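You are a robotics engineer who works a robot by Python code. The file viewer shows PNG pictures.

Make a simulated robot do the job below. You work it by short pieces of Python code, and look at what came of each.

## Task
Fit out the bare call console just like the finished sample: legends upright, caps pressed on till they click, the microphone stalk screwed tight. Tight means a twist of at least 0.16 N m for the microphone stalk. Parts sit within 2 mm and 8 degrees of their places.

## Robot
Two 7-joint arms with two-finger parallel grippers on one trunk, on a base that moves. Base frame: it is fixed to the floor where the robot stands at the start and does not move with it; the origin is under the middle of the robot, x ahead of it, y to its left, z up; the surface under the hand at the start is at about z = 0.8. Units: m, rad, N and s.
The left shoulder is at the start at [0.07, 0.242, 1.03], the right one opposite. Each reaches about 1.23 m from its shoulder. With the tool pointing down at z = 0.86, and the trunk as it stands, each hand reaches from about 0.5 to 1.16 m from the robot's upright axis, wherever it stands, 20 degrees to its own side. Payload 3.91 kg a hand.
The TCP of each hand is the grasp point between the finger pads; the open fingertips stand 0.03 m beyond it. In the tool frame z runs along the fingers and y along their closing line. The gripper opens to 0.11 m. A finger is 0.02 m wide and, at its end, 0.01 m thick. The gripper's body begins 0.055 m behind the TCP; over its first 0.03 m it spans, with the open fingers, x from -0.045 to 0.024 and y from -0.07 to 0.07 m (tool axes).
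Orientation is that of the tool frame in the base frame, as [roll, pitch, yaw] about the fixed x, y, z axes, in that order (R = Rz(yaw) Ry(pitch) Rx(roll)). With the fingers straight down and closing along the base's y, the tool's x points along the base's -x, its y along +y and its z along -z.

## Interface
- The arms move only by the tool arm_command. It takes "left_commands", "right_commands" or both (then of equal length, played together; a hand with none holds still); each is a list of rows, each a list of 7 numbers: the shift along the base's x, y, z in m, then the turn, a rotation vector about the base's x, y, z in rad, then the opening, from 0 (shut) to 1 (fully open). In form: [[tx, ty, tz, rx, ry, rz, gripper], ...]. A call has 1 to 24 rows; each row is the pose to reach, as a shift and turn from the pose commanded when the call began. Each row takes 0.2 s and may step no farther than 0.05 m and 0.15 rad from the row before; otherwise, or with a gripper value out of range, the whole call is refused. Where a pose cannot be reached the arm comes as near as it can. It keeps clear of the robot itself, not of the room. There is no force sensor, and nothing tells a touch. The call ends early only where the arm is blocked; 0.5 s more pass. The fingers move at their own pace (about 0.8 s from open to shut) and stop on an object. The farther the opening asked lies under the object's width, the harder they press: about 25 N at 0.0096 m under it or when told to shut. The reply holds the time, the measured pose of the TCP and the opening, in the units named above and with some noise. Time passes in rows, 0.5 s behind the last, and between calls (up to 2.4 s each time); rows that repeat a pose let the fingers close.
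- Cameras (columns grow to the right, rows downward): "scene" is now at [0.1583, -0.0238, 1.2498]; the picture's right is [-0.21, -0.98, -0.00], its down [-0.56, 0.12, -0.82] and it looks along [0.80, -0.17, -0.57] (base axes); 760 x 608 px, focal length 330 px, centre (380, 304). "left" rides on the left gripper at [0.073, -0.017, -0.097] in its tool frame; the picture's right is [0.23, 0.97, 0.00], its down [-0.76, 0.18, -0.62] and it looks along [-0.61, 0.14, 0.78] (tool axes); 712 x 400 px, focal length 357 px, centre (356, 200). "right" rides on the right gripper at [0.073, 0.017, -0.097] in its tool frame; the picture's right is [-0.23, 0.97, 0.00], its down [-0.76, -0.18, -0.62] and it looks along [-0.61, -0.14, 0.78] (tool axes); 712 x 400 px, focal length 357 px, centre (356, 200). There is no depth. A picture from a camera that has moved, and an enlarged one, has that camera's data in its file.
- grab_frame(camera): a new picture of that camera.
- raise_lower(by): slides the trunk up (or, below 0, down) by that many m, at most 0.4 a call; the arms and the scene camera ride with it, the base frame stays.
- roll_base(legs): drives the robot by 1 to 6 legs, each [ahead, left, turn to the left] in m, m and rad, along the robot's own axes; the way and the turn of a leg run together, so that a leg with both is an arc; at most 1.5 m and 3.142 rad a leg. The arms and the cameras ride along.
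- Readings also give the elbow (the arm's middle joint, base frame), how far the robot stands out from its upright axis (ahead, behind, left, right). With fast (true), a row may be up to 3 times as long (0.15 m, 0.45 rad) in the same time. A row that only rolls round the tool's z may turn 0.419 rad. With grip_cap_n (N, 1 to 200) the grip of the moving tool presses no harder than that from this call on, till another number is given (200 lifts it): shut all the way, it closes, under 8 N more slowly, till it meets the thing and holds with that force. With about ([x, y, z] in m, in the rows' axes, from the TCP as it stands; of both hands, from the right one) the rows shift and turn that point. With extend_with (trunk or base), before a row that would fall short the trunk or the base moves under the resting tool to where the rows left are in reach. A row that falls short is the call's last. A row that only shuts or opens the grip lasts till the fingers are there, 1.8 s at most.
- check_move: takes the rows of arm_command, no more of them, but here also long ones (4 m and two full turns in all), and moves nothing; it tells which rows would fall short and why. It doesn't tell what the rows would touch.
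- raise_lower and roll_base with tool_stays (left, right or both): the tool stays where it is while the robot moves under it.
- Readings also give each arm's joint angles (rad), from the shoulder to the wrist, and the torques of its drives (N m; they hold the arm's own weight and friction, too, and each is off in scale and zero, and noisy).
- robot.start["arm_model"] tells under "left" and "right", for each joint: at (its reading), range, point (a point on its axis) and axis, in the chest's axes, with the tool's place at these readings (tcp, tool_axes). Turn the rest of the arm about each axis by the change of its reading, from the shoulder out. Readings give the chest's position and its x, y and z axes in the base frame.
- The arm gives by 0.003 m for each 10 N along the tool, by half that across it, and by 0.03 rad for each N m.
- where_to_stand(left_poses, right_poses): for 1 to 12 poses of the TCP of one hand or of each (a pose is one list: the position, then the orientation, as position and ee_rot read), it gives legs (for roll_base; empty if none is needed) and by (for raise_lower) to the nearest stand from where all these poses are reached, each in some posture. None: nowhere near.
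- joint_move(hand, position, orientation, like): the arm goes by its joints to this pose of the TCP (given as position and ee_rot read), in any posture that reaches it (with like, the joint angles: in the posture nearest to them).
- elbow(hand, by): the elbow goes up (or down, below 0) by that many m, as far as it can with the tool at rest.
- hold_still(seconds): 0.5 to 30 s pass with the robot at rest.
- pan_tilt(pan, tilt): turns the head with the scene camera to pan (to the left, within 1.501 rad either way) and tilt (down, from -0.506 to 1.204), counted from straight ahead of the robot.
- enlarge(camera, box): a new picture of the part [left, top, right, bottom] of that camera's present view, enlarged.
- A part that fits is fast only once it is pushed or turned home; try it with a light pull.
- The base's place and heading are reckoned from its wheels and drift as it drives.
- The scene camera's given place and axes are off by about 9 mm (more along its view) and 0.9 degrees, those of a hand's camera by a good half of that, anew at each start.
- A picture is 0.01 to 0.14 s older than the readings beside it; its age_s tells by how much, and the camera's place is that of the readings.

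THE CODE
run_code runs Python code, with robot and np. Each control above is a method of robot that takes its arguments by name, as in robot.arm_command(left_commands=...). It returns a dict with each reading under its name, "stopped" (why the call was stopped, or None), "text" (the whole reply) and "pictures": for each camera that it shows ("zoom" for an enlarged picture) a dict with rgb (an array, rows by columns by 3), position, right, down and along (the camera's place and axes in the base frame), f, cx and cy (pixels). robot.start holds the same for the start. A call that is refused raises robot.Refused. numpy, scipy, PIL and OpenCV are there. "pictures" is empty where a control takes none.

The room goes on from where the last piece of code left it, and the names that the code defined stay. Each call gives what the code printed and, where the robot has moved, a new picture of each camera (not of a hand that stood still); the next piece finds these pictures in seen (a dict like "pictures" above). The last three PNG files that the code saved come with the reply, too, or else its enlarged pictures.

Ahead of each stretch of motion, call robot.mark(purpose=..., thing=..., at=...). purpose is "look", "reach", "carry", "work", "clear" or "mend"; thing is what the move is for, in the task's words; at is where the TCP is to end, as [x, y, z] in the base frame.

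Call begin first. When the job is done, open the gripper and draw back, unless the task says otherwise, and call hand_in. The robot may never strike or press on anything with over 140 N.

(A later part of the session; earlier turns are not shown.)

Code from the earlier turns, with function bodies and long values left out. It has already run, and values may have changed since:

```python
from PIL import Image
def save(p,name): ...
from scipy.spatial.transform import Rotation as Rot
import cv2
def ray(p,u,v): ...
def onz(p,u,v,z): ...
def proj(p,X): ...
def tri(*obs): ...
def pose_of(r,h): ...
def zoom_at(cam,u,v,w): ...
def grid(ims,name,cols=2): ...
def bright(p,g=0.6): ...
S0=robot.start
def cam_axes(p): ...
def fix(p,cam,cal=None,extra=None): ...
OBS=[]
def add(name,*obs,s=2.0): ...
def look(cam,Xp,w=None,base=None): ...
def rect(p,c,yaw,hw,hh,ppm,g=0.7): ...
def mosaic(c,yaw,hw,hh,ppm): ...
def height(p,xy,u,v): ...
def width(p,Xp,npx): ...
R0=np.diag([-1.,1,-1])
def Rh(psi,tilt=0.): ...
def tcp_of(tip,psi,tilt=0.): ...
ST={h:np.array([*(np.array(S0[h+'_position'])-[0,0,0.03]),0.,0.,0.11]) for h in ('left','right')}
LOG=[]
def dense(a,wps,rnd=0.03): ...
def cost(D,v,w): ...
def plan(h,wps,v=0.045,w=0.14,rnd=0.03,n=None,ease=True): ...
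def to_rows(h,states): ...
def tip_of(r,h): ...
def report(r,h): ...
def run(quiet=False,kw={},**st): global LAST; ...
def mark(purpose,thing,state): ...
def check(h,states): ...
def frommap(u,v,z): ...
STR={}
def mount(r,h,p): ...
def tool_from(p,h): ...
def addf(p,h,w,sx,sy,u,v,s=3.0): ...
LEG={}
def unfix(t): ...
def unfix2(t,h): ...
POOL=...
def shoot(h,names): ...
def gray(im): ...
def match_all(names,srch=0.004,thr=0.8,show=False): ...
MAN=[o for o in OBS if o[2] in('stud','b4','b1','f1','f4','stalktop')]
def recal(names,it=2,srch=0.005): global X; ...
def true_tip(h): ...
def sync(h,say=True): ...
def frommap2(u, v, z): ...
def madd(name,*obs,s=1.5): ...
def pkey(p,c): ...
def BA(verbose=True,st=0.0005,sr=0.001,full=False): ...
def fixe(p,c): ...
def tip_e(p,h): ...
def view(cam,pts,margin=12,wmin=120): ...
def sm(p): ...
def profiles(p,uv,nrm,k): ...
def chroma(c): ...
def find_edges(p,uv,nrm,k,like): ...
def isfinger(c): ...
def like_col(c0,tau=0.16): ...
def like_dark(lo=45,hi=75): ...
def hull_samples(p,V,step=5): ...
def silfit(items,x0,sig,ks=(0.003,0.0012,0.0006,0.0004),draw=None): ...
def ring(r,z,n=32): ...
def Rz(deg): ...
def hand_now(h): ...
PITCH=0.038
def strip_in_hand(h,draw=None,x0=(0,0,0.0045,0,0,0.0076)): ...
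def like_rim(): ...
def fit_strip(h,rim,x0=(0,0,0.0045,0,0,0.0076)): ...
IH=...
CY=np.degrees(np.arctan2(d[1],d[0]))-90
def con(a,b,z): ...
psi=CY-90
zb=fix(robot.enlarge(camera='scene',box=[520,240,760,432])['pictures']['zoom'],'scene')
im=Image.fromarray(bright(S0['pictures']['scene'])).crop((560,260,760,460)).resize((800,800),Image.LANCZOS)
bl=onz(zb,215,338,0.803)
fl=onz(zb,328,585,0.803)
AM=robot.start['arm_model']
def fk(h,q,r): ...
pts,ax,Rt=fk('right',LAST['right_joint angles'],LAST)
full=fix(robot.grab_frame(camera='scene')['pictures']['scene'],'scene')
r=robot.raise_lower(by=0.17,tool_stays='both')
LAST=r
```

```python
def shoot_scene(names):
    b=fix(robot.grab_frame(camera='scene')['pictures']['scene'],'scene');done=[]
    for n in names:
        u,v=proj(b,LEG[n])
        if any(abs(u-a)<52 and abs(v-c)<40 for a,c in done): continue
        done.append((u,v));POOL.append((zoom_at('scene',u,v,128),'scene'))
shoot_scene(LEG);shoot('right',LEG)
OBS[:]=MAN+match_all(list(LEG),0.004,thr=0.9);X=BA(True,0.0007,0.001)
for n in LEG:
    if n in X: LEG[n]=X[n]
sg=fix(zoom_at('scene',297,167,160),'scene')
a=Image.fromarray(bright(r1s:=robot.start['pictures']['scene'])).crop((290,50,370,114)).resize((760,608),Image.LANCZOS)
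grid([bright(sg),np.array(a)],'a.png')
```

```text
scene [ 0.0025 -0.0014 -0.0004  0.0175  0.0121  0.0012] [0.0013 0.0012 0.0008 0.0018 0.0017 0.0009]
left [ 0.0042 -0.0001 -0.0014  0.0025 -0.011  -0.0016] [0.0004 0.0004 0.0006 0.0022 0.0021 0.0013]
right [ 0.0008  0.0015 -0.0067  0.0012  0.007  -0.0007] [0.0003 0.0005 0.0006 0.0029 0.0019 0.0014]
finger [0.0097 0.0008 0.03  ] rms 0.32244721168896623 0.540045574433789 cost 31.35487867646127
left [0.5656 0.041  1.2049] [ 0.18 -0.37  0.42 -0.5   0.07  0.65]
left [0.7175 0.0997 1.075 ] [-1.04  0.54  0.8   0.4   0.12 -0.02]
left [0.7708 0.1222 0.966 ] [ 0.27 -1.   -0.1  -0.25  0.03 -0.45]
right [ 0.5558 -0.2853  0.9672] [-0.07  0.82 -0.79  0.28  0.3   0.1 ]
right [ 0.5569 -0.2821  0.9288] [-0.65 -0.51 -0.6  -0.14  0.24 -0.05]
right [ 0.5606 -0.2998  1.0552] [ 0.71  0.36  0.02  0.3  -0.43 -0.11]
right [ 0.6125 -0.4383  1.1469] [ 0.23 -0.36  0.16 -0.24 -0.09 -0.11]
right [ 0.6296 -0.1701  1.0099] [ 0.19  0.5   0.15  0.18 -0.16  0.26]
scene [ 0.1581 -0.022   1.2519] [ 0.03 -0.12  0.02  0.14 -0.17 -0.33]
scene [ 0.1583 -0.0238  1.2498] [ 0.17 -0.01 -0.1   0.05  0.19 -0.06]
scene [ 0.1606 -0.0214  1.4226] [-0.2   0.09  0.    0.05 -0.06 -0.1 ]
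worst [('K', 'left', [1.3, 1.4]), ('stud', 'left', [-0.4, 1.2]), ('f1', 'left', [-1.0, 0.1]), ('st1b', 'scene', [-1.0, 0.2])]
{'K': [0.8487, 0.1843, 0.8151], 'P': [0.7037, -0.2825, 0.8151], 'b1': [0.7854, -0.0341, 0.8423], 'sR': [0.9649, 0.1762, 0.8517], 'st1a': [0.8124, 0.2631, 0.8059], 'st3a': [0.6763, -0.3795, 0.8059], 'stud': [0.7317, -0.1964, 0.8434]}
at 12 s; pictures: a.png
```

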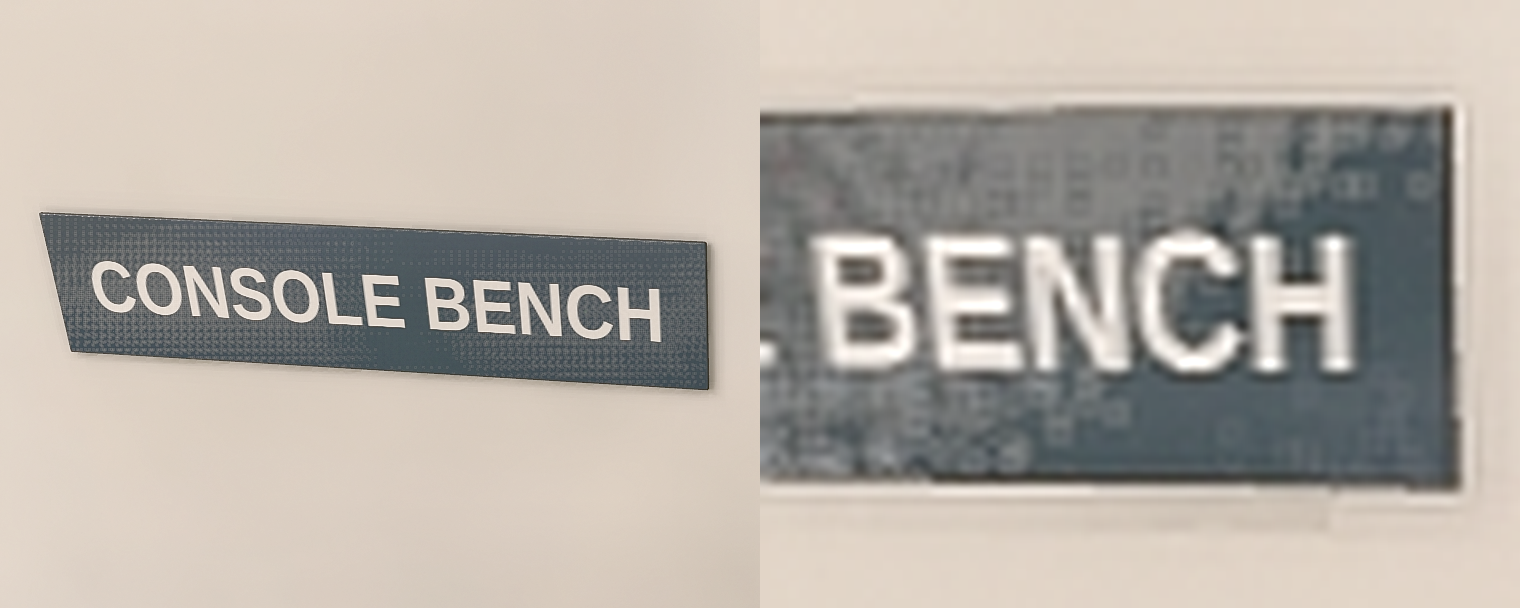

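```python
s0=fix(S0['pictures']['scene'],'scene')
for a,b in (((707,242),(692,106)),((709,390),(701,491))):
    Y,e=tri((sg,*a),(s0,290+b[0]/9.5,50+b[1]/9.5));print('sign',Y,e,n@Y if not isinstance(n,str) else np.array([0.9091,-0.4165,0])@Y)
NW=np.array([0.9091,-0.4165,0])
RFIX={}
def to_rows(h,states):
    a=ST[h];Ra=RFIX.get(h,Rh(a[3],a[4]));P0=a[:3]-0.03*Ra[:,2];rows=[]
    for d in states:
        rows.append([*(tcp_of(d[:3],d[3],d[4])-P0),*Rot.from_matrix(Rh(d[3],d[4])@Ra.T).as_rotvec(),float(np.clip(d[5]/0.11,0,1))])
    return [[float(x) for x in r] for r in rows]
def resync(h,rs):
    "after a block the commanded pose is the measured one"
    R=Rot.from_matrix([pose_of(r,h)[1] for r in rs]).mean().as_matrix();t=np.mean([tip_of(r,h) for r in rs],0)
    F=R@R0;ps=np.degrees(np.arctan2(-F[0,1],F[1,1]));ps+=360*np.round((ST[h][3]-ps)/360)
    ST[h][:3]=t;ST[h][3]=ps;RFIX[h]=R
def report(r,h):
    P,R=pose_of(r,h);a=ST[h]
    e=Rot.from_matrix(R@Rh(a[3],a[4]).T).as_rotvec()
    print(h,'tip',tip_of(r,h),'err mm',np.round((tip_of(r,h)-a[:3])*1000,1),'rot',np.round(e,4),'w',r[h+'_grip_width'],'elbow z',r[h+'_elbow'][2],'q7',r[h+'_joint angles'][6],'tq',r[h+'_joint torques'])
def run(quiet=False,kw={},**st):
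    global LAST
    n=max(len(s) for s in st.values())
    st={h:np.vstack([s]+[s[-1:]]*(n-len(s))) for h,s in st.items()}
    k=int(np.ceil(n/24)); cuts=np.linspace(0,n,k+1).round().astype(int)
    for i,j in zip(cuts[:-1],cuts[1:]):
        r=robot.arm_command(**{h+'_commands':to_rows(h,s[i:j]) for h,s in st.items()},**kw)
        LAST=r; LOG.append({k_:v for k_,v in r.items() if k_!='pictures'})
        for h,s in st.items(): ST[h]=np.array(s[j-1]);RFIX.pop(h,None)
        if r['stopped']:
            print('STOPPED',r['stopped'])
            for h in st: report(r,h)
            raise RuntimeError('stopped')
    if not quiet:
        for h in st: report(r,h)
    return r
resync('right',[LOG[-1],LAST]);print(ST['right'])
CO=(X['b1']+X['b4']+X['f1']+X['f4'])/4
tgt=con(0,0,0.868)-Rz(psi)@[IH[0],IH[1],0]
mark('carry','black strip',[*tgt[:2],0.831,psi,0,0])
s=plan('right',[[*tgt[:2],0.885,psi,0,0],[*tgt,psi,0,0]],rnd=0.03)
r=run(right=s)
```

```text
sign [ 0.9725 -0.1739  1.2909] [0.0002, 0.0002] 0.956499552011396
sign [ 0.9736 -0.1743  1.221 ] [0.0001, 0.0001] 0.957654379000876
[  0.6566  -0.2409   0.8825 -55.526    0.       0.    ]
right tip [ 0.7334 -0.0757  0.8663] err mm [ 1.9 -1.6 -1.7] rot [0.0027 0.0018 0.0032] w 0.0347 elbow z 1.0527 q7 -0.049 tq [43.8, 4.26, 18.24, 5.69, 0.58, 0.36, 0.38]
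at 15 s; pictures: scene, right
```

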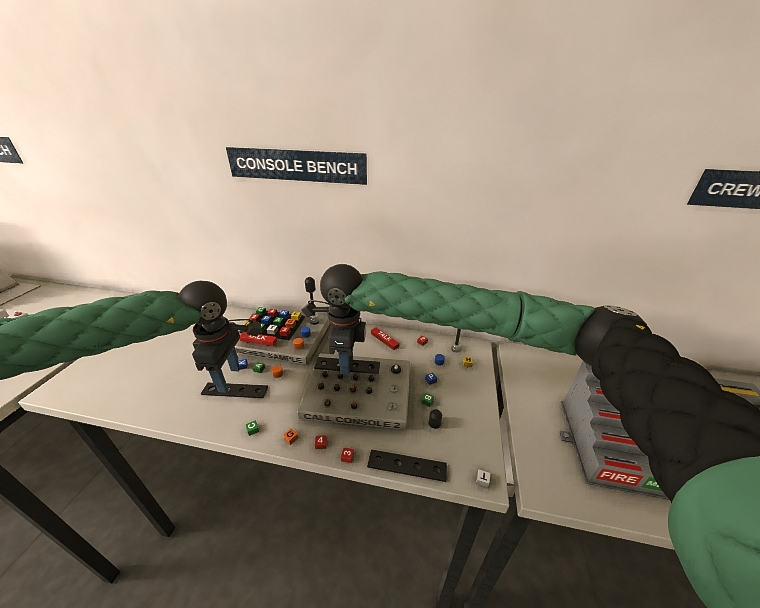

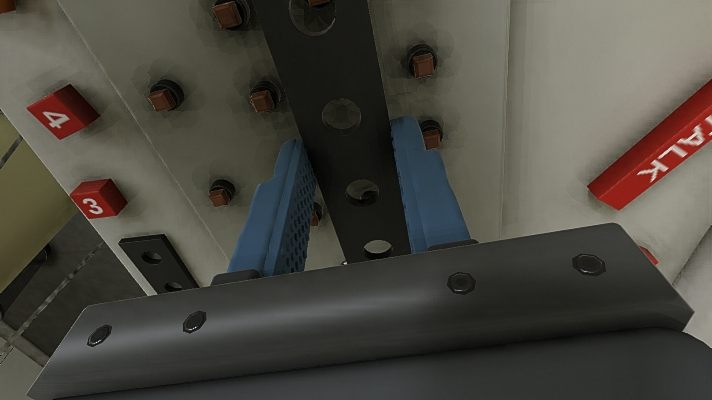

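```python
print(LAST['right_elbow'])
robot.mark(purpose='mend',thing='black strip',at=LAST['right_position'])
r=robot.elbow(hand='right',by=0.12);LAST=r;report(r,'right');print(r['right_elbow'],r['right_joint angles'],r['stopped'])
```

```text
[0.508, -0.5269, 1.0527]
right tip [ 0.7334 -0.0757  0.8666] err mm [ 1.9 -1.5 -1.4] rot [0.0008 0.0025 0.0032] w 0.0347 elbow z 1.17 q7 -0.003 tq [44.62, 2.43, 18.53, 2.05, 0.57, 0.42, 0.41]
[0.5246, -0.5312, 1.17] [1.504, 0.634, -1.695, 1.862, -1.676, 1.426, -0.003] None
at 17 s; pictures: scene
```

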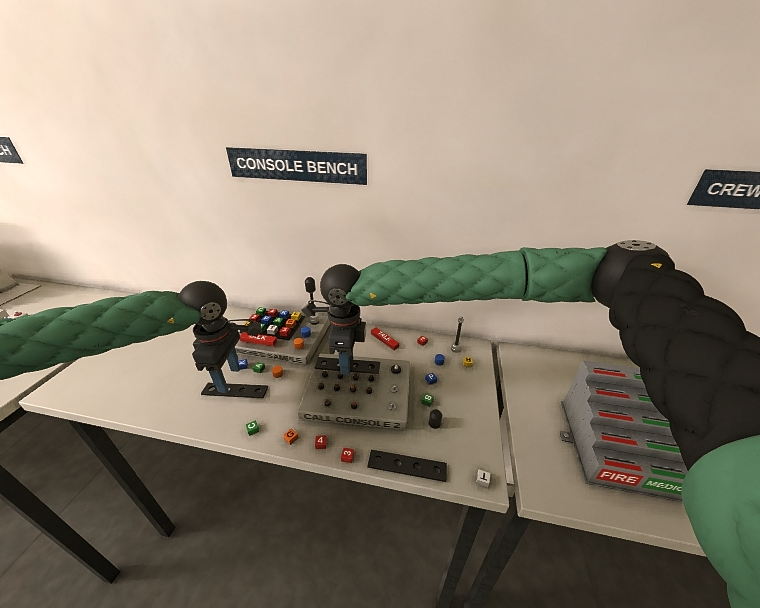

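```python
shoot('right',['n4','n3','TALK'])
pv=[zoom_at('right',u,v,120) for u,v in((255,98),(165,98),(425,65),(222,192),(232,20),(425,130))]
grid([bright(p,0.55) for p in pv],'a.png')
```

```text
at 17 s; pictures: a.png
```

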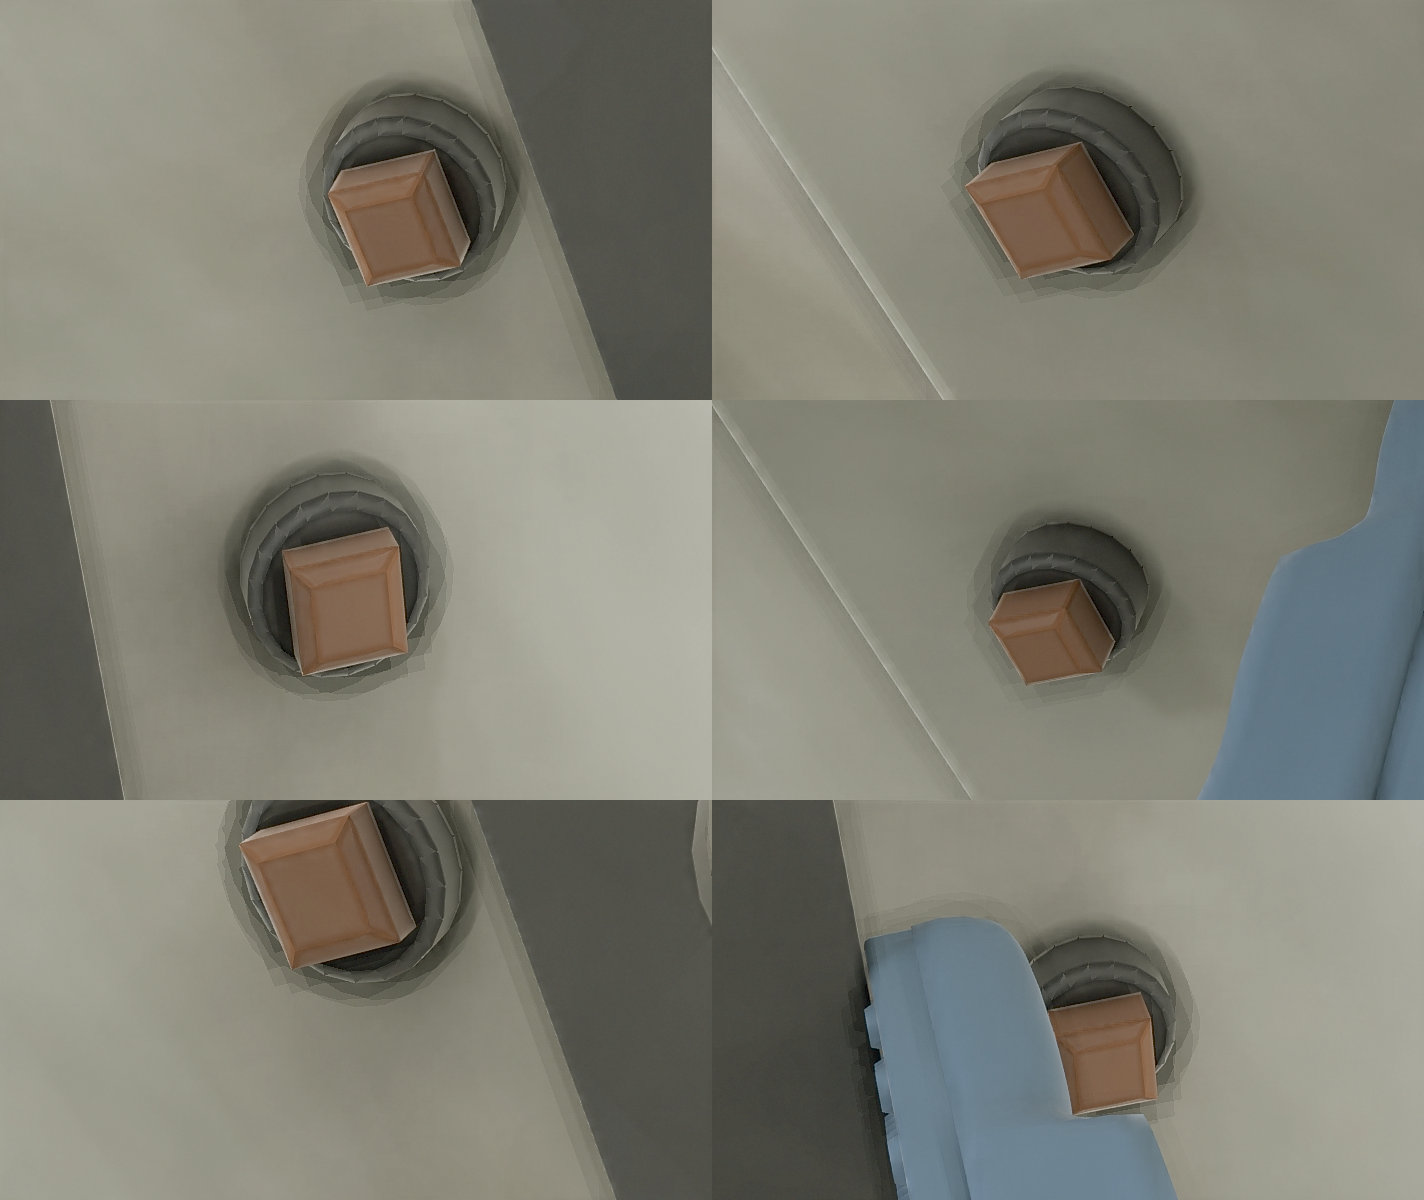

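```python
def sq(hx,hy,z): return np.array([[hx,hy,z],[-hx,hy,z],[-hx,-hy,z],[hx,-hy,z]])
SD=np.array([0.004,0.0027,0.007,0.0022,-0.083,0.0315])
def stem_xy(k,D=None):
    D=SD if D is None else D
    if k[0]=='t': return np.array([D[4],D[5]*(1 if k[1]=='1' else -1),0])
    return np.array([{'b':1,'m':0,'f':-1}[k[0]]*PITCH,(2.5-int(k[1]))*PITCH,0])
def stem_V(k,x,D):
    V=np.vstack([sq(D[0],D[0],-D[2]),sq(D[0],D[0],-D[3]),sq(D[1],D[1],0)])+stem_xy(k,D)
    return V@Rz(CY+np.degrees(x[3])).T+CO+x[:3]
brown=like_col([112,68,44],0.14)
pf=[fix(p,'right') for p in pv];print(pf[0]['rgb'][225,390],pf[1]['rgb'][220,330])
keys=['f2','t1','b2','t2','f1','b3']
for p,k in zip(pf,keys): print(k,proj(p,stem_V(k,np.zeros(4),SD)[-4:].mean(0)))
ps=view('scene',[con(-0.083,0.03,0.84),con(0.038,-0.057,0.84),con(-0.038,0.057,0.84)])
items=[(p,lambda x,k=k:stem_V(k,x,x[4:10]),brown) for p,k in zip(pf,keys)]
items+=[(ps,lambda x,k=k:stem_V(k,np.r_[x[10:13],x[3]],x[4:10]),brown) for k in('t1','t2','f1','f2','f3','f4','m1','m4')]
dr=[];x,q=silfit(items,np.r_[0,0,0,0,SD,0,0,0],[.003,.003,.003,.01,.001,.001,.002,.001,.003,.003,.002,.002,.0005],ks=(0.004,0.003,0.0012,0.0006,0.0004),draw=dr)
print(np.round(x*1e3,2),q);grid([d[:400,:712] for d in dr[:6]],'a.png');Image.fromarray(dr[6]).save('b.png')
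```

```text
[68 43 28] [65 42 27]
f2 [380.3082 227.0921]
t1 [306.1428 199.1969]
b2 [347.0381 205.2713]
t2 [336.8811 259.9222]
f1 [299.4198  82.8026]
b3 [393.7506 267.1659]
[ -0.05  -1.22  -0.56  -0.54   4.01   3.04   5.97   1.18 -84.05  30.     0.45  -0.41   0.19] [(80, 88), (86, 94), (91, 95), (47, 74), (92, 108), (57, 82), (14, 20), (16, 20), (13, 18), (15, 18), (16, 18), (14, 18), (16, 18), (14, 18)]
at 17 s; pictures: a.png, b.png
```

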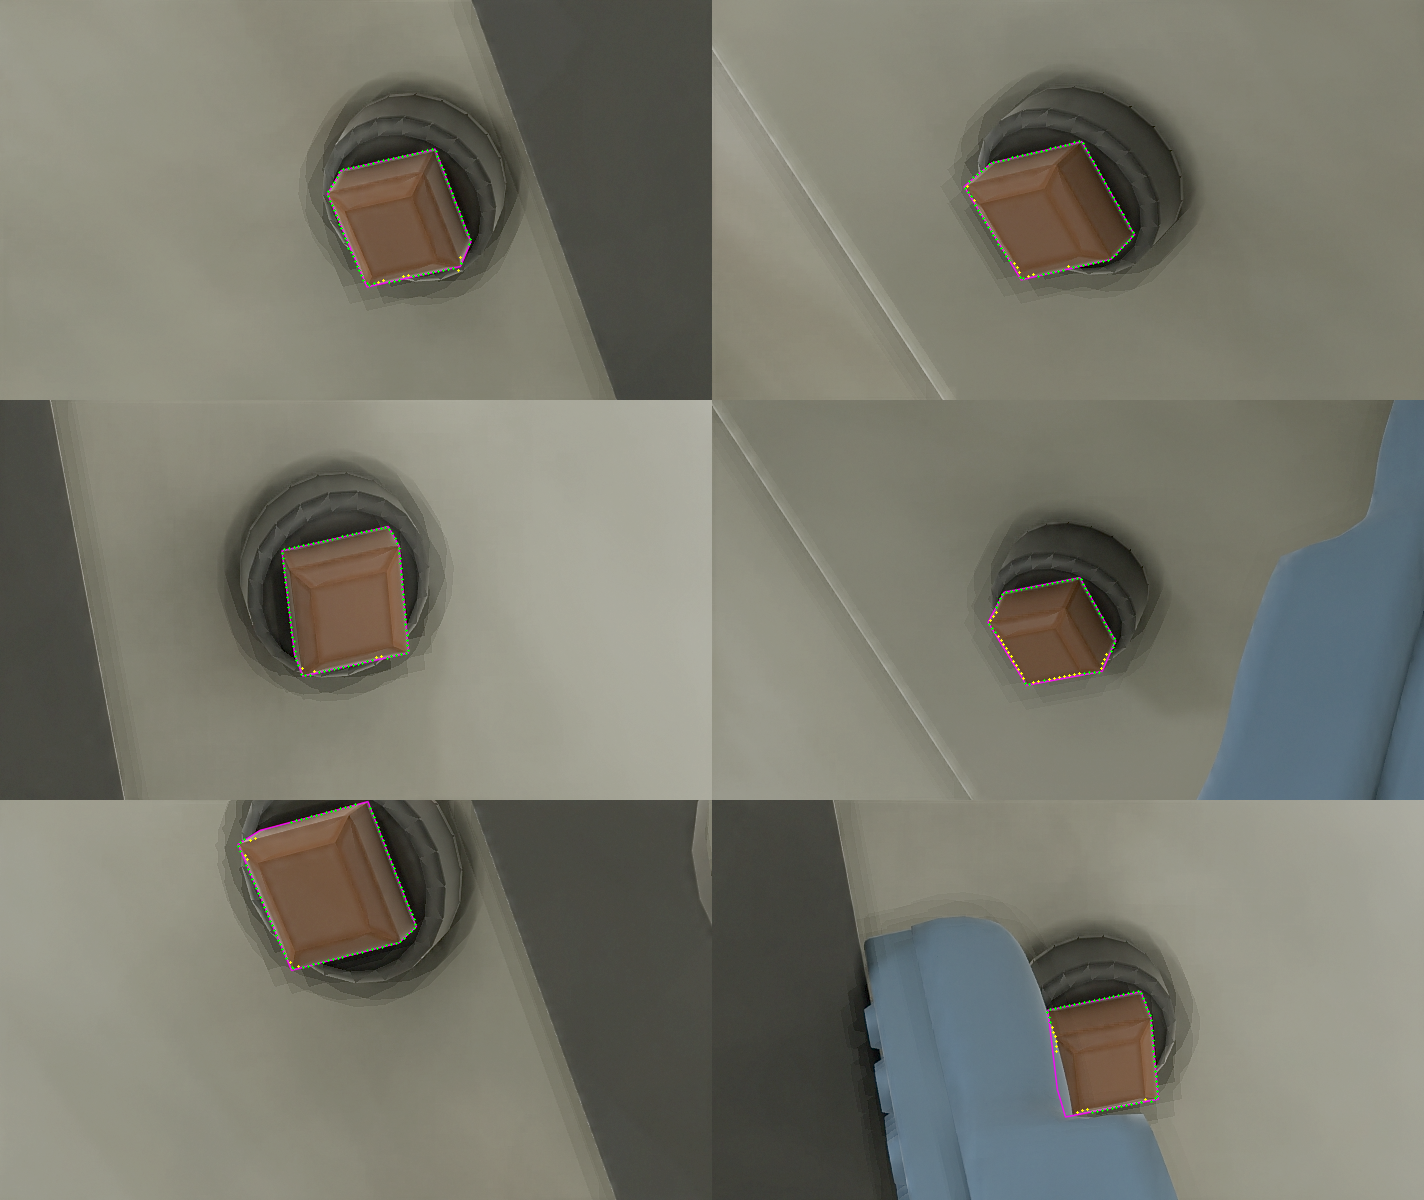

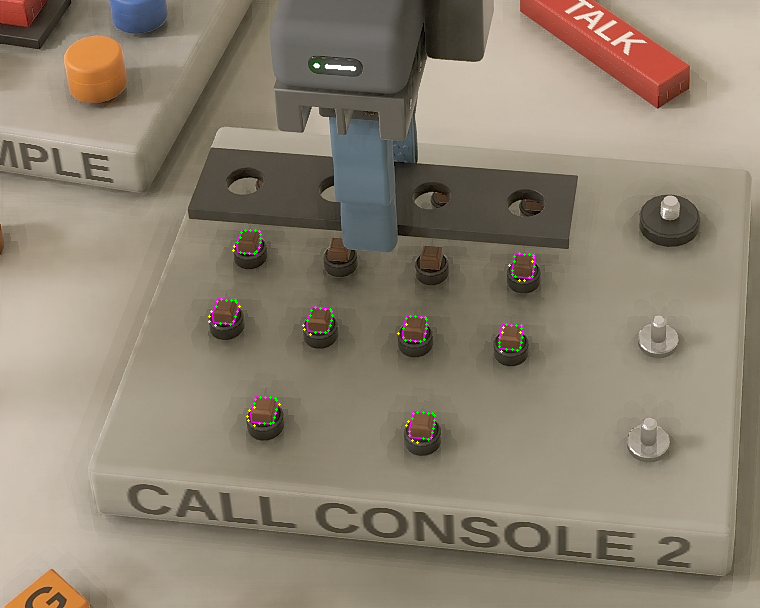

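```python
SD=np.array([0.004,0.0028,0.006,0.0012,-0.084,0.030])
ALL=[r_+c_ for r_ in'bmf' for c_ in'1234']+['t1','t2'];COVERED=set()
def body_line(h,u): return 306-(u-90)*0.158 if h=='right' else 236+(u-50)*0.151
def con_rel(h,draw=None,keys=None,extra=[],say=True,x0=None,ks=(0.003,0.0012,0.0006,0.0004)):
    b=fix(robot.grab_frame(camera=h)['pictures'][h],h);items=[];ks_=[]
    x0=np.zeros(4) if x0 is None else x0
    for k in (keys or ALL):
        if k in COVERED: continue
        V=stem_V(k,x0,SD);u,v=proj(b,V.mean(0))
        if not(8<u<704 and 6<v<body_line(h,u)-6): continue
        p=view(h,V,15);uv=proj(p,V[-4:].mean(0));i,j=int(uv[1]),int(uv[0])
        pat=sm(p)[max(i-35,0):i+35,max(j-35,0):j+35]
        if pat.size==0 or (brown(pat)>0.6).mean()<0.2: continue
        items.append((p,lambda x,k=k:stem_V(k,x,SD),brown));ks_.append(k)
    items+=extra
    x,q=silfit(items,x0,[.003,.003,.003,.003],ks=ks,draw=draw)
    t,F=hand_now(h)
    tc=Rz(CY+np.degrees(x[3])).T@(t-CO-x[:3]);Fc=Rz(CY+np.degrees(x[3])).T@F
    if say: print('console fit mm',np.round(x*1e3,2),dict(zip(ks_+['x']*len(extra),q)),'tip in console mm',np.round(tc*1e3,2))
    return tc,Fc
def adopt(h,tc): 
    new=CO+Rz(CY)@tc;print('ST shift mm',np.round((new-ST[h][:3])*1e3,2));ST[h][:3]=new
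def yaw_of(F): return np.degrees(np.arctan2(-F[0,1],F[1,1]))
def wrap(a,p=360): return (a+p/2)%p-p/2
tc,Fc=con_rel('right');adopt('right',tc)
ctr=tc+Fc@IH[:3];dy=wrap(yaw_of(Fc)+np.degrees(IH[3])+90,180);print('strip centre',ctr*1e3,'yaw err',dy,Fc[2])
a=ST['right'].copy();a[:2]-=(Rz(CY)@ctr)[:2];a[3]-=dy;b=a.copy();b[2]=0.8382;a[2]=0.852
r=run(right=plan('right',[a,b],v=0.008,rnd=0.008))
tc,Fc=con_rel('right');ctr=tc+Fc@IH[:3];dy=wrap(yaw_of(Fc)+np.degrees(IH[3])+90,180);print('strip centre',ctr*1e3,'yaw err',dy,Fc[2])
hz=[view('right',hand_now('right')[0]+hand_now('right')[1]@np.array([k*PITCH,0,0.0045]),20) for k in(-1.5,-0.5,0.5,1.5)]
grid([bright(p,0.45) for p in hz],'a.png')
```

```text
console fit mm [-0.03 -1.21 -0.48 -0.55] {'b2': (90, 95), 'b3': (57, 82), 'f1': (94, 108), 'f2': (81, 89), 't1': (89, 94), 't2': (50, 76)} tip in console mm [ 1.27  0.52 24.8 ]
ST shift mm [ 0.94 -1.46 -0.86]
strip centre [ 1.3824 -1.0781 29.8683] yaw err 0.2876657803545726 [ 0.0002 -0.0029  1.    ]
right tip [ 0.7311 -0.0739  0.8395] err mm [-0.4  0.3  1.3] rot [0.005  0.0052 0.0012] w 0.0347 elbow z 1.1552 q7 0.007 tq [45.23, 1.84, 18.41, 2.73, 0.4, 0.33, 0.45]
console fit mm [ 0.02 -0.55  0.76 -2.14] {'b2': (71, 109), 'b3': (41, 94), 'm1': (58, 127), 'm2': (55, 103), 'm3': (26, 87), 'm4': (28, 78), 'f1': (107, 125), 'f2': (74, 102), 'f4': (42, 76), 't1': (73, 108), 't2': (70, 81)} tip in console mm [-0.53  3.04 -2.97]
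strip centre [-0.4262  1.4407  2.0937] yaw err -0.19707719996721096 [-0.0005 -0.0039  1.    ]
at 18 s; pictures: scene, right, a.png
```

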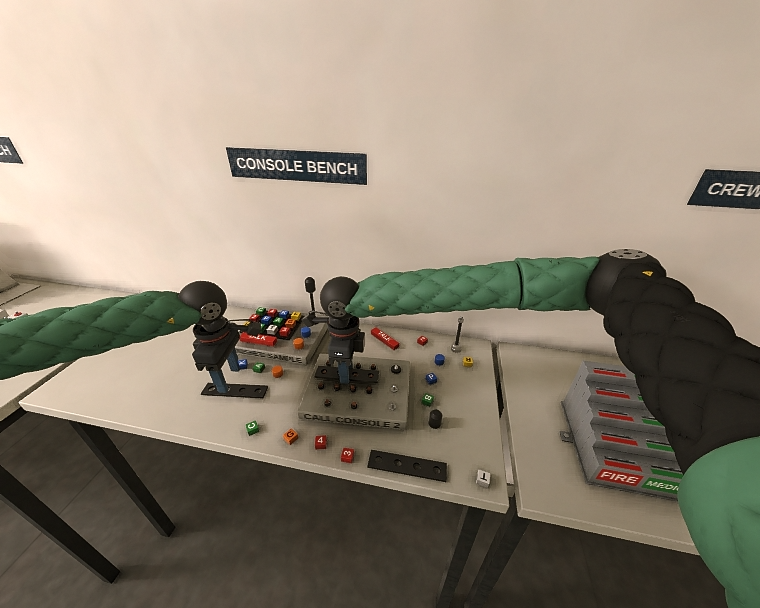

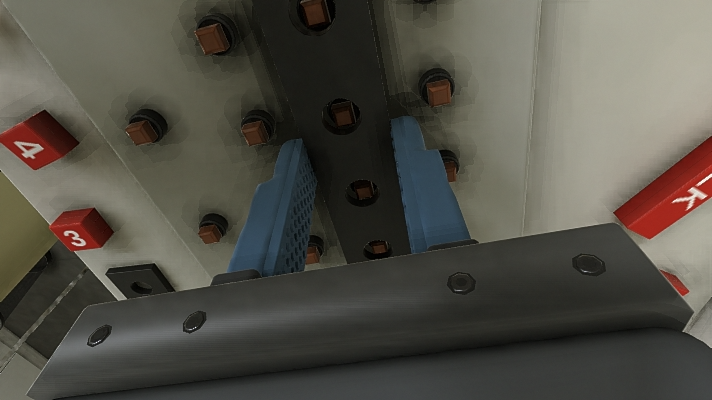

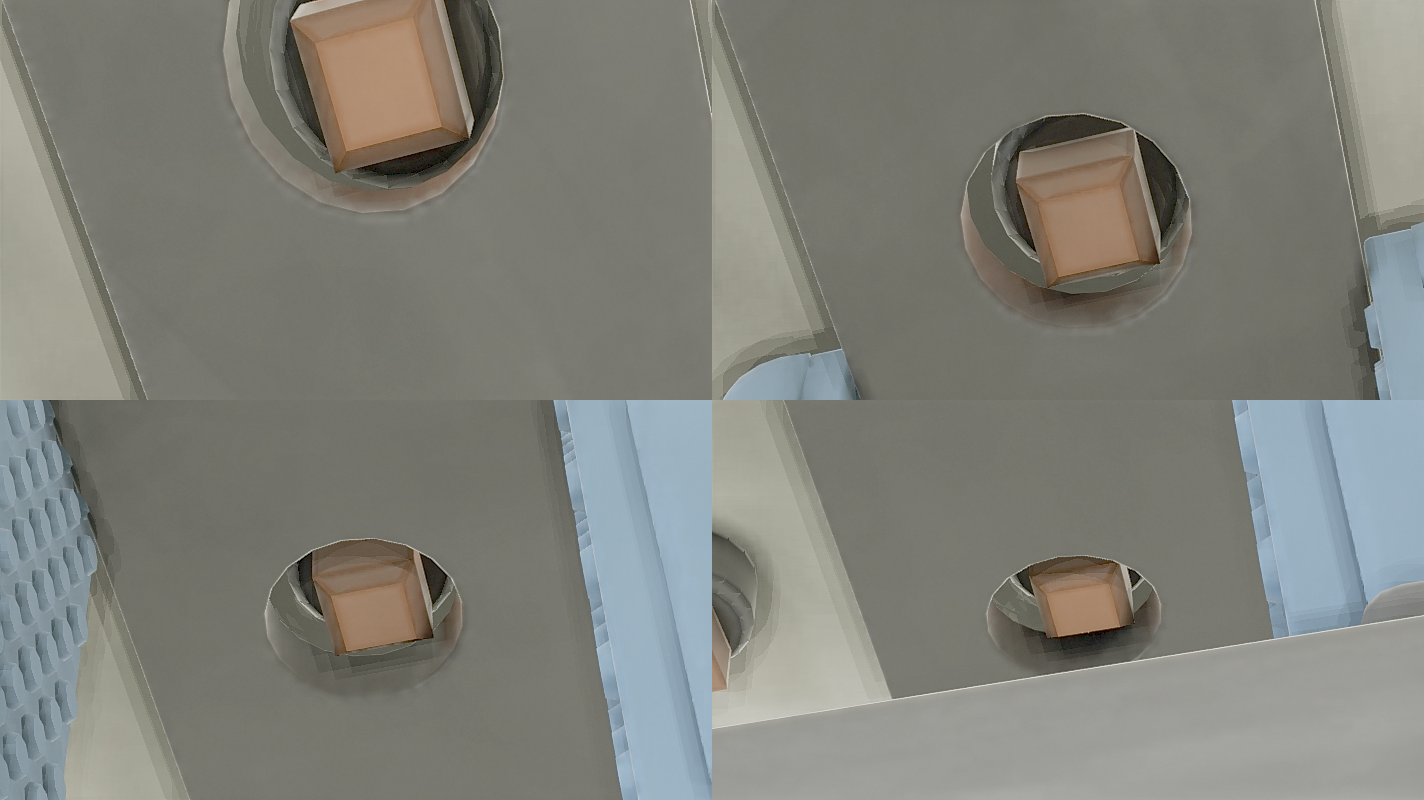

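```python
def cxf(x):
    R=Rot.from_rotvec([x[4],x[5],0]).as_matrix()@Rz(CY+np.degrees(x[3])) if len(x)>=6 else Rz(CY+np.degrees(x[3]))
    return R,CO+x[:3]
def stem_L(k):
    D=SD;return np.vstack([sq(D[0],D[0],-D[2]),sq(D[0],D[0],-D[3]),sq(D[1],D[1],0)])+stem_xy(k)
def cw(V,x): R,o=cxf(x);return V@R.T+o
def con_rel(h,draw=None,keys=None,extra=[],say=True,ks=(0.003,0.0012,0.0006,0.0004),frac=0.2):
    b=fix(robot.grab_frame(camera=h)['pictures'][h],h);items=[];ks_=[];x0=np.zeros(6)
    for k in (ALL if keys is None else keys):
        if k in COVERED: continue
        V=cw(stem_L(k),x0);u,v=proj(b,V.mean(0))
        if not(8<u<704 and 6<v<body_line(h,u)-6): continue
        p=view(h,V,15);uv=proj(p,V[-4:].mean(0));i,j=int(uv[1]),int(uv[0])
        pat=sm(p)[max(i-35,0):i+35,max(j-35,0):j+35]
        if pat.size==0 or (brown(pat)>0.6).mean()<frac: continue
        items.append((p,lambda x,k=k:cw(stem_L(k),x),brown));ks_.append(k)
    for k,L,like in extra:
        V=cw(L,x0);u,v=proj(b,V.mean(0))
        if not(8<u<704 and 0<v<body_line(h,u)-6): continue
        items.append((view(h,V,15),lambda x,L=L:cw(L,x),like));ks_.append(k)
    x,q=silfit(items,x0,[.003,.003,.003,.002,.001,.001],ks=ks,draw=draw)
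    t,F=hand_now(h);R,o=cxf(x)
    tc=R.T@(t-o);Fc=R.T@F
    if say: print('console fit mm',np.round(x*1e3,2),dict(zip(ks_,q)),'tip in console mm',np.round(tc*1e3,2))
    return tc,Fc
def strip_err(h,row,IH,**k):
    tc,Fc=con_rel(h,**k);ctr=tc+Fc@IH[:3]-[row*PITCH,0,0];dy=wrap(yaw_of(Fc)+np.degrees(IH[3])+90,180)
    print('strip centre',np.round(ctr*1e3,2),'yaw err',round(dy,2),'tilt',Fc[2,:2]);return tc,ctr,dy
dr=[];tc,ctr,dy=strip_err('right',0,IH,draw=dr)
grid([cv2.resize(d,(474,266)) for d in dr],'a.png',3)
```

```text
console fit mm [ 0.01 -0.54  0.79 -1.85 -1.24 -0.6 ] {'b2': (71, 109), 'b3': (39, 94), 'm1': (61, 127), 'm2': (60, 103), 'm3': (26, 87), 'm4': (30, 78), 'f1': (109, 125), 'f2': (75, 101), 'f4': (42, 76), 't1': (89, 108), 't2': (73, 81)} tip in console mm [-0.52  3.04 -3.  ]
strip centre [-0.41  1.43  2.07] yaw err -0.21 tilt [-0.0015 -0.0049]
at 18 s; pictures: a.png
```

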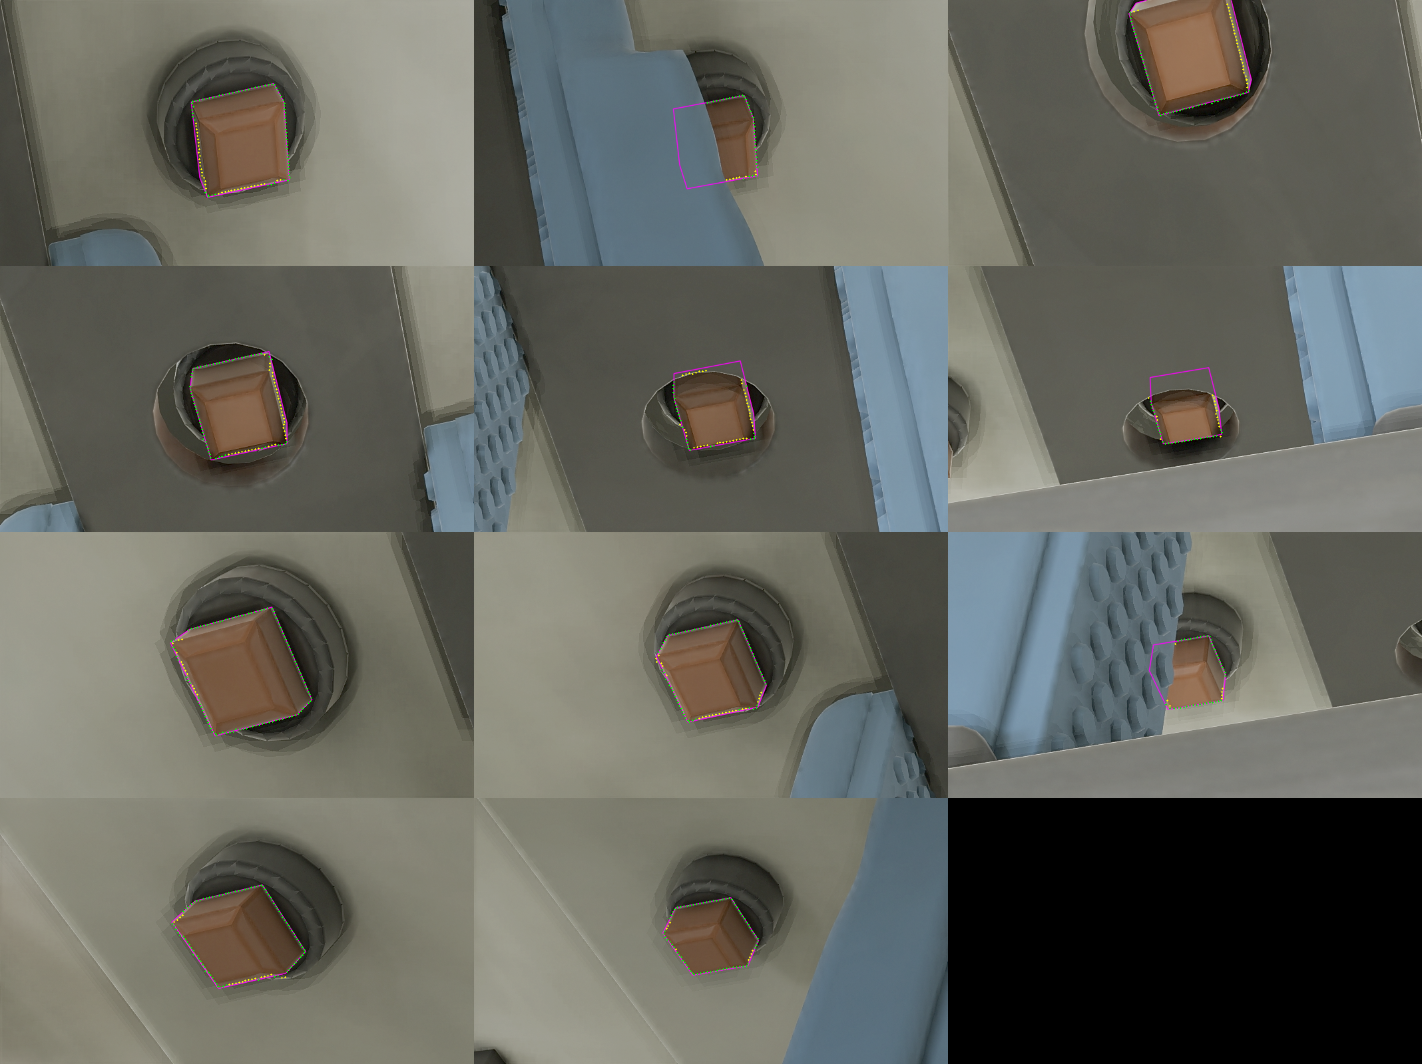

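```python
adopt('right',tc)
a=ST['right'].copy();a[:2]-=(Rz(CY)@ctr)[:2];a[3]-=dy;b=a.copy();b[2]=CO[2]-0.0118
s=np.vstack([a,plan('right',[a,b],v=0.003,rnd=0.0005)[1:]]);print(len(s))
r=run(right=s)
tc,ctr,dy=strip_err('right',0,IH)
hz=[view('right',hand_now('right')[0]+hand_now('right')[1]@np.array([k*PITCH,0,0.0045]),20) for k in(-0.5,0.5)]
ps=view('scene',[con(-0.083,0.03,0.84),con(0.038,-0.057,0.84),con(-0.038,0.057,0.84)])
grid([bright(p,0.45) for p in hz]+[bright(ps)],'a.png')
```

```text
ST shift mm [0.08 1.49 1.14]
5
right tip [ 0.7308 -0.0755  0.8302] err mm [-0.7 -1.4 -0.3] rot [ 0.0027  0.0018 -0.0005] w 0.0347 elbow z 1.1513 q7 0.003 tq [43.5, 2.49, 17.78, 3.4, 0.6, 0.44, 0.42]
console fit mm [ 0.06  0.47  0.2  -1.7   0.03  0.49] {'b2': (88, 117), 'b3': (40, 96), 'm1': (92, 136), 'm2': (92, 109), 'm3': (83, 92), 'f1': (121, 134), 'f2': (83, 108), 't1': (95, 115), 't2': (77, 86)} tip in console mm [ -0.62   1.02 -11.67]
strip centre [-0.51 -0.59 -6.61] yaw err -0.03 tilt [-0.0014 -0.0029]
at 19 s; pictures: scene, right, a.png
```

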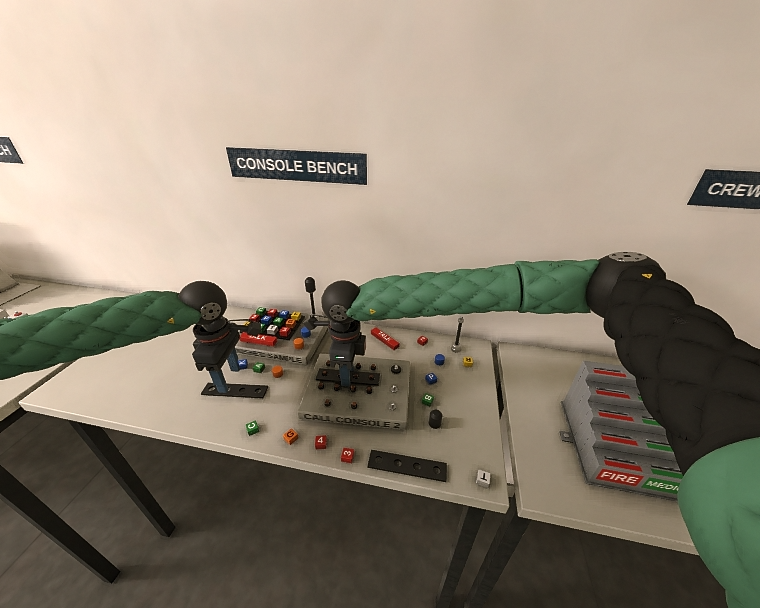

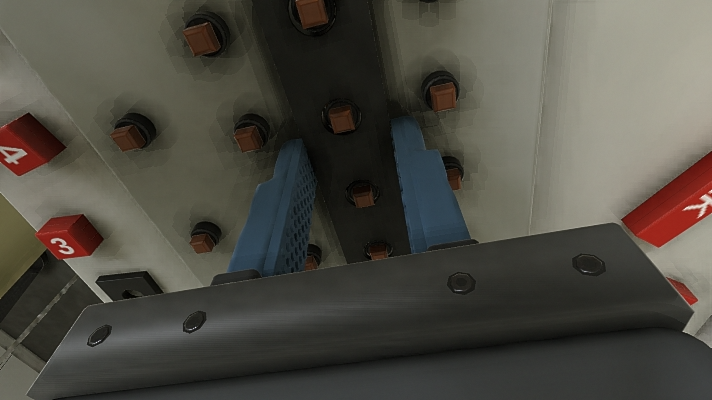

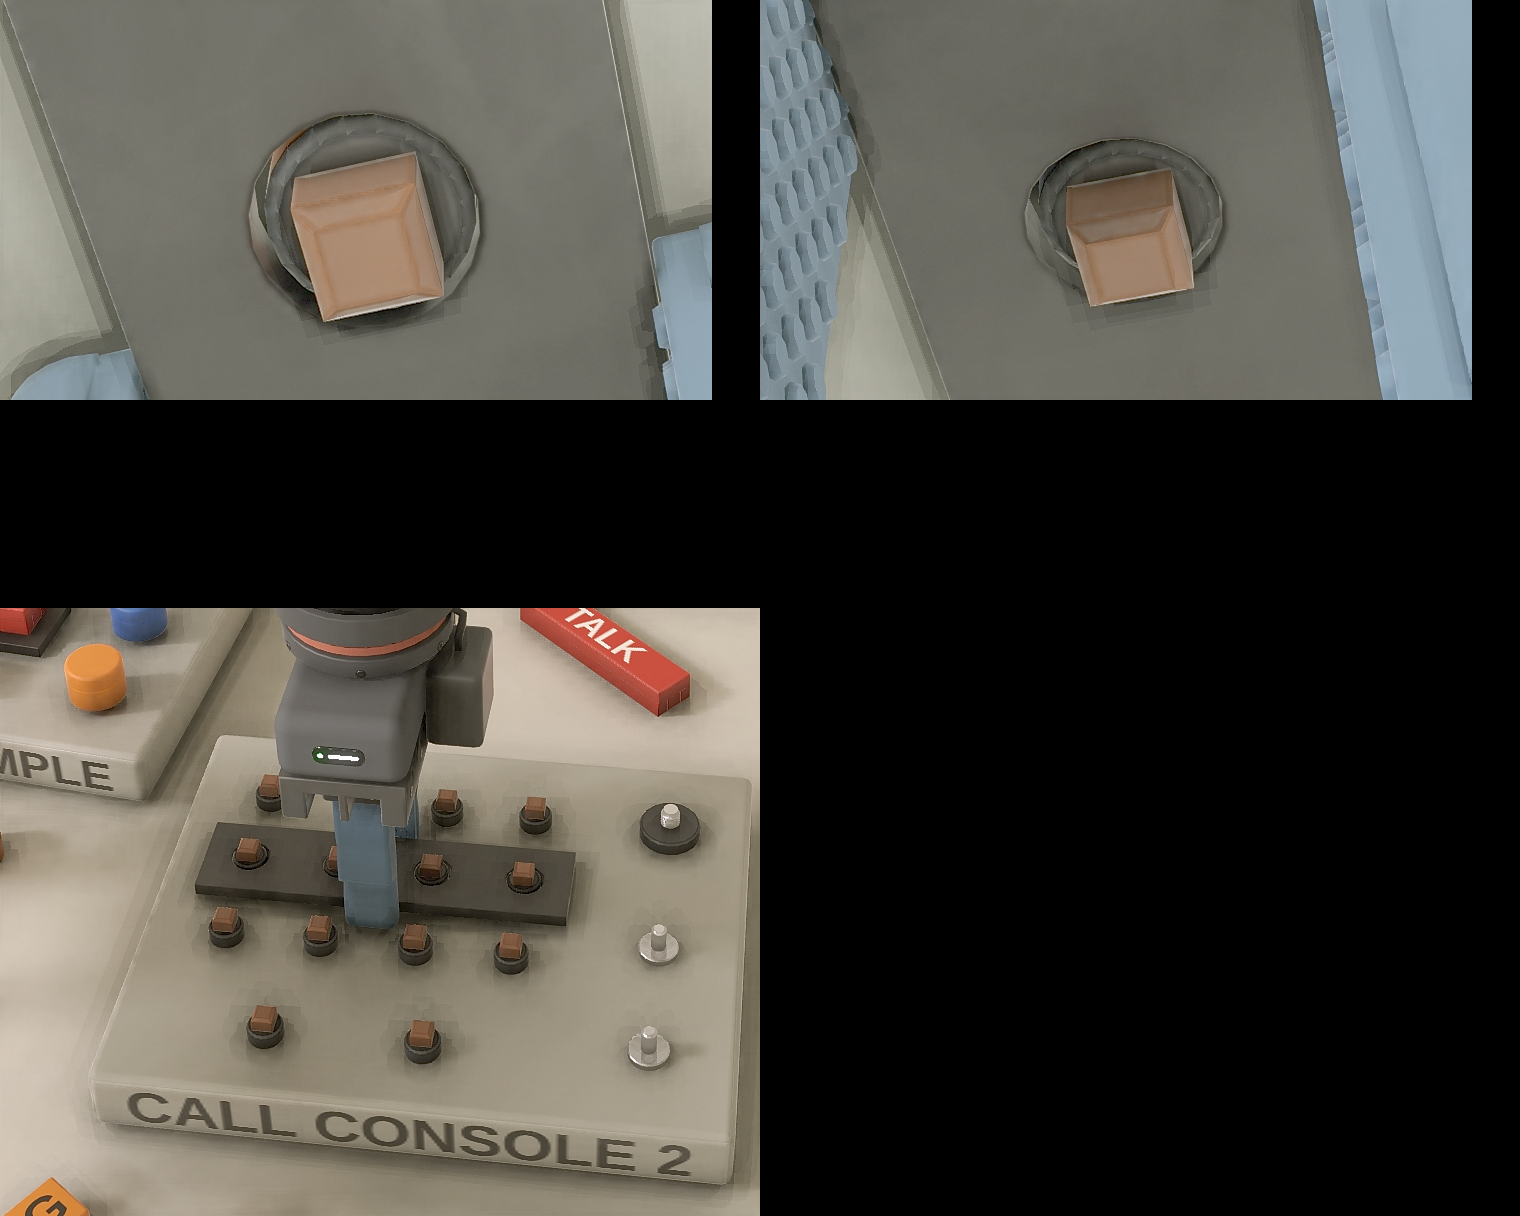

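```python
adopt('right',tc)
def hole_V(c,yaw,k,z=0.8058,r=0.0076): return (ring(r,0)+[k*PITCH,0,0])@Rz(yaw).T+[c[0],c[1],z]
def strip_V(x,z=0.8002): return np.vstack([sq(0.076,0.018,0),sq(0.076,0.018,0.0057)])@Rz(np.degrees(x[2])).T+[x[0],x[1],z]
x0=np.array([*STR[2][0][:2],np.radians(STR[2][1])]);ps=view('scene',strip_V(x0));dr=[]
x2,q=silfit([(ps,strip_V,like_dark(50,85))],x0,[.004,.004,.03],draw=dr);print(x2,np.degrees(x2[2]),q)
Image.fromarray(dr[0]).save('a.png')
a=ST['right'].copy();a[5]=0.042
hv=[x2[0],x2[1],0.825,np.degrees(x2[2]),0,0.052]
mark('clear','black strip',[*a[:2],0.875,a[3],0,0]);run(quiet=True,right=[a])
mark('reach','black strip',[*hv[:2],0.803,hv[3],0,0])
s=plan('right',[[*a[:2],0.885,a[3],0,0.042],[*hv[:2],0.875,hv[3],0,0.052],hv],rnd=0.04)
check('right',s);r=run(right=s)
```

```text
ST shift mm [-0.67 -0.39  0.13]
[ 0.5028 -0.1591 -1.9765] -113.24430330402816 [(211, 231)]
every row is in reach
right tip [ 0.5011 -0.1597  0.8262] err mm [-1.7 -0.6  1.2] rot [-0.0027  0.004   0.0059] w 0.0518 elbow z 1.1407 q7 0.337 tq [30.24, 3.69, 13.65, 5.63, 0.39, 0.43, 0.43]
at 22 s; pictures: scene, right, a.png
```

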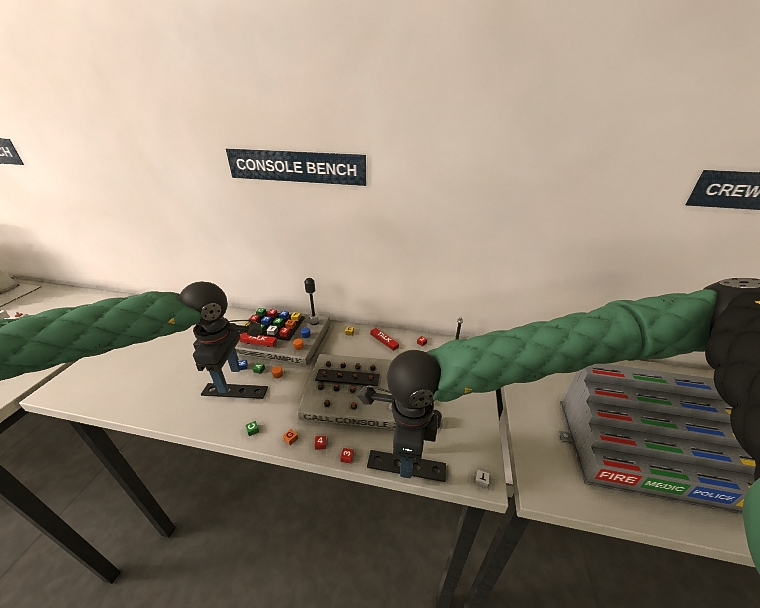

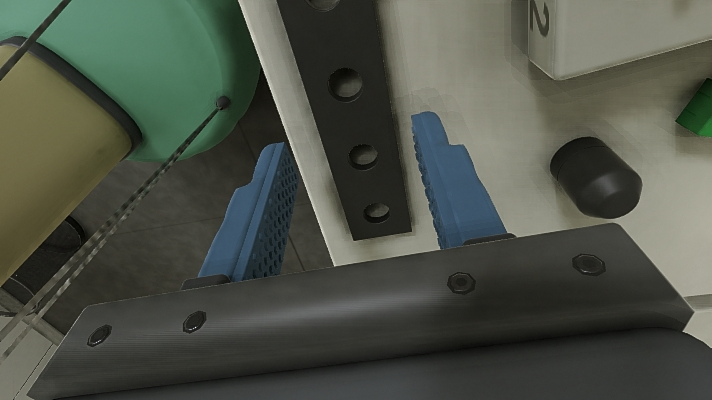

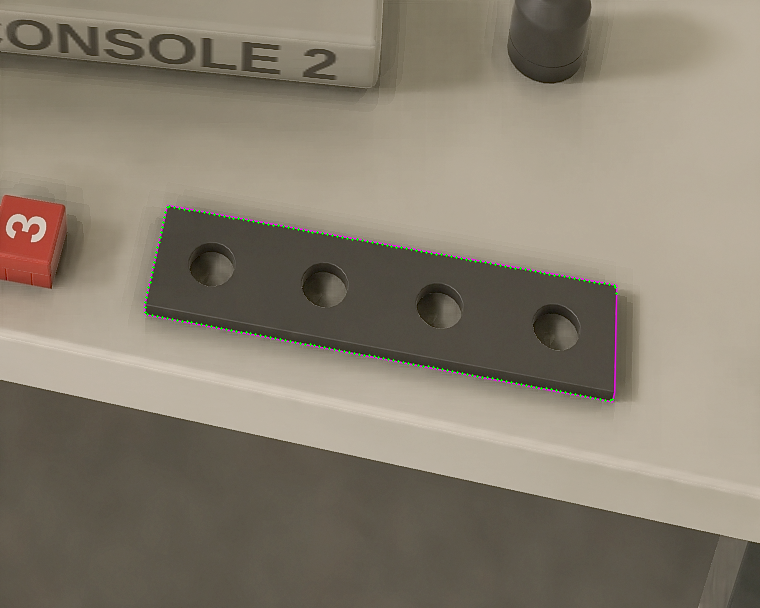

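```python
def strip_rel(h,z0,draw=None,x0=None):
    t,F=hand_now(h);x0=np.array([0,0,z0,0,0.]) if x0 is None else np.array(x0[:5])
    def body(x,V): return t+(V@Rot.from_rotvec([0,x[4],x[3]]).as_matrix().T+x[:3])@F.T
    items=[]
    for k in(-0.5,0.5,1.5):
        vf=lambda x,k=k: body(x,ring(0.00755,0)+[k*PITCH,0,0])
        p=view(h,body(x0,sq(0.012,0.02,0)+[k*PITCH+(0.008 if k>1 else 0),0,0]),8)
        items.append((p,vf,like_rim(),True,lambda P,N:N[:,1]<-0.1))
        items.append((p,lambda x:body(x,np.vstack([sq(0.076,0.018,0),sq(0.076,0.018,-0.0057)])),like_rim()))
    x,q=silfit(items,x0,[.003,.002,.002,.02,.003],ks=(0.003,0.0015,0.0008,0.0005),draw=draw)
    print('strip rel',np.round(x*1e3,2),q);return x,t,F
dr=[];x,t,F=strip_rel('right',-0.0192,dr);grid(dr,'a.png');print(t,t+F@x[:3])
```

```text
strip rel [ -2.19   3.32 -13.89 -20.89  76.65] [(17, 96), (112, 745), (6, 96), (110, 931), (4, 86), (129, 985)]
[ 0.4994 -0.1598  0.8261] [ 0.5032 -0.1591  0.8121]
at 22 s; pictures: a.png
```

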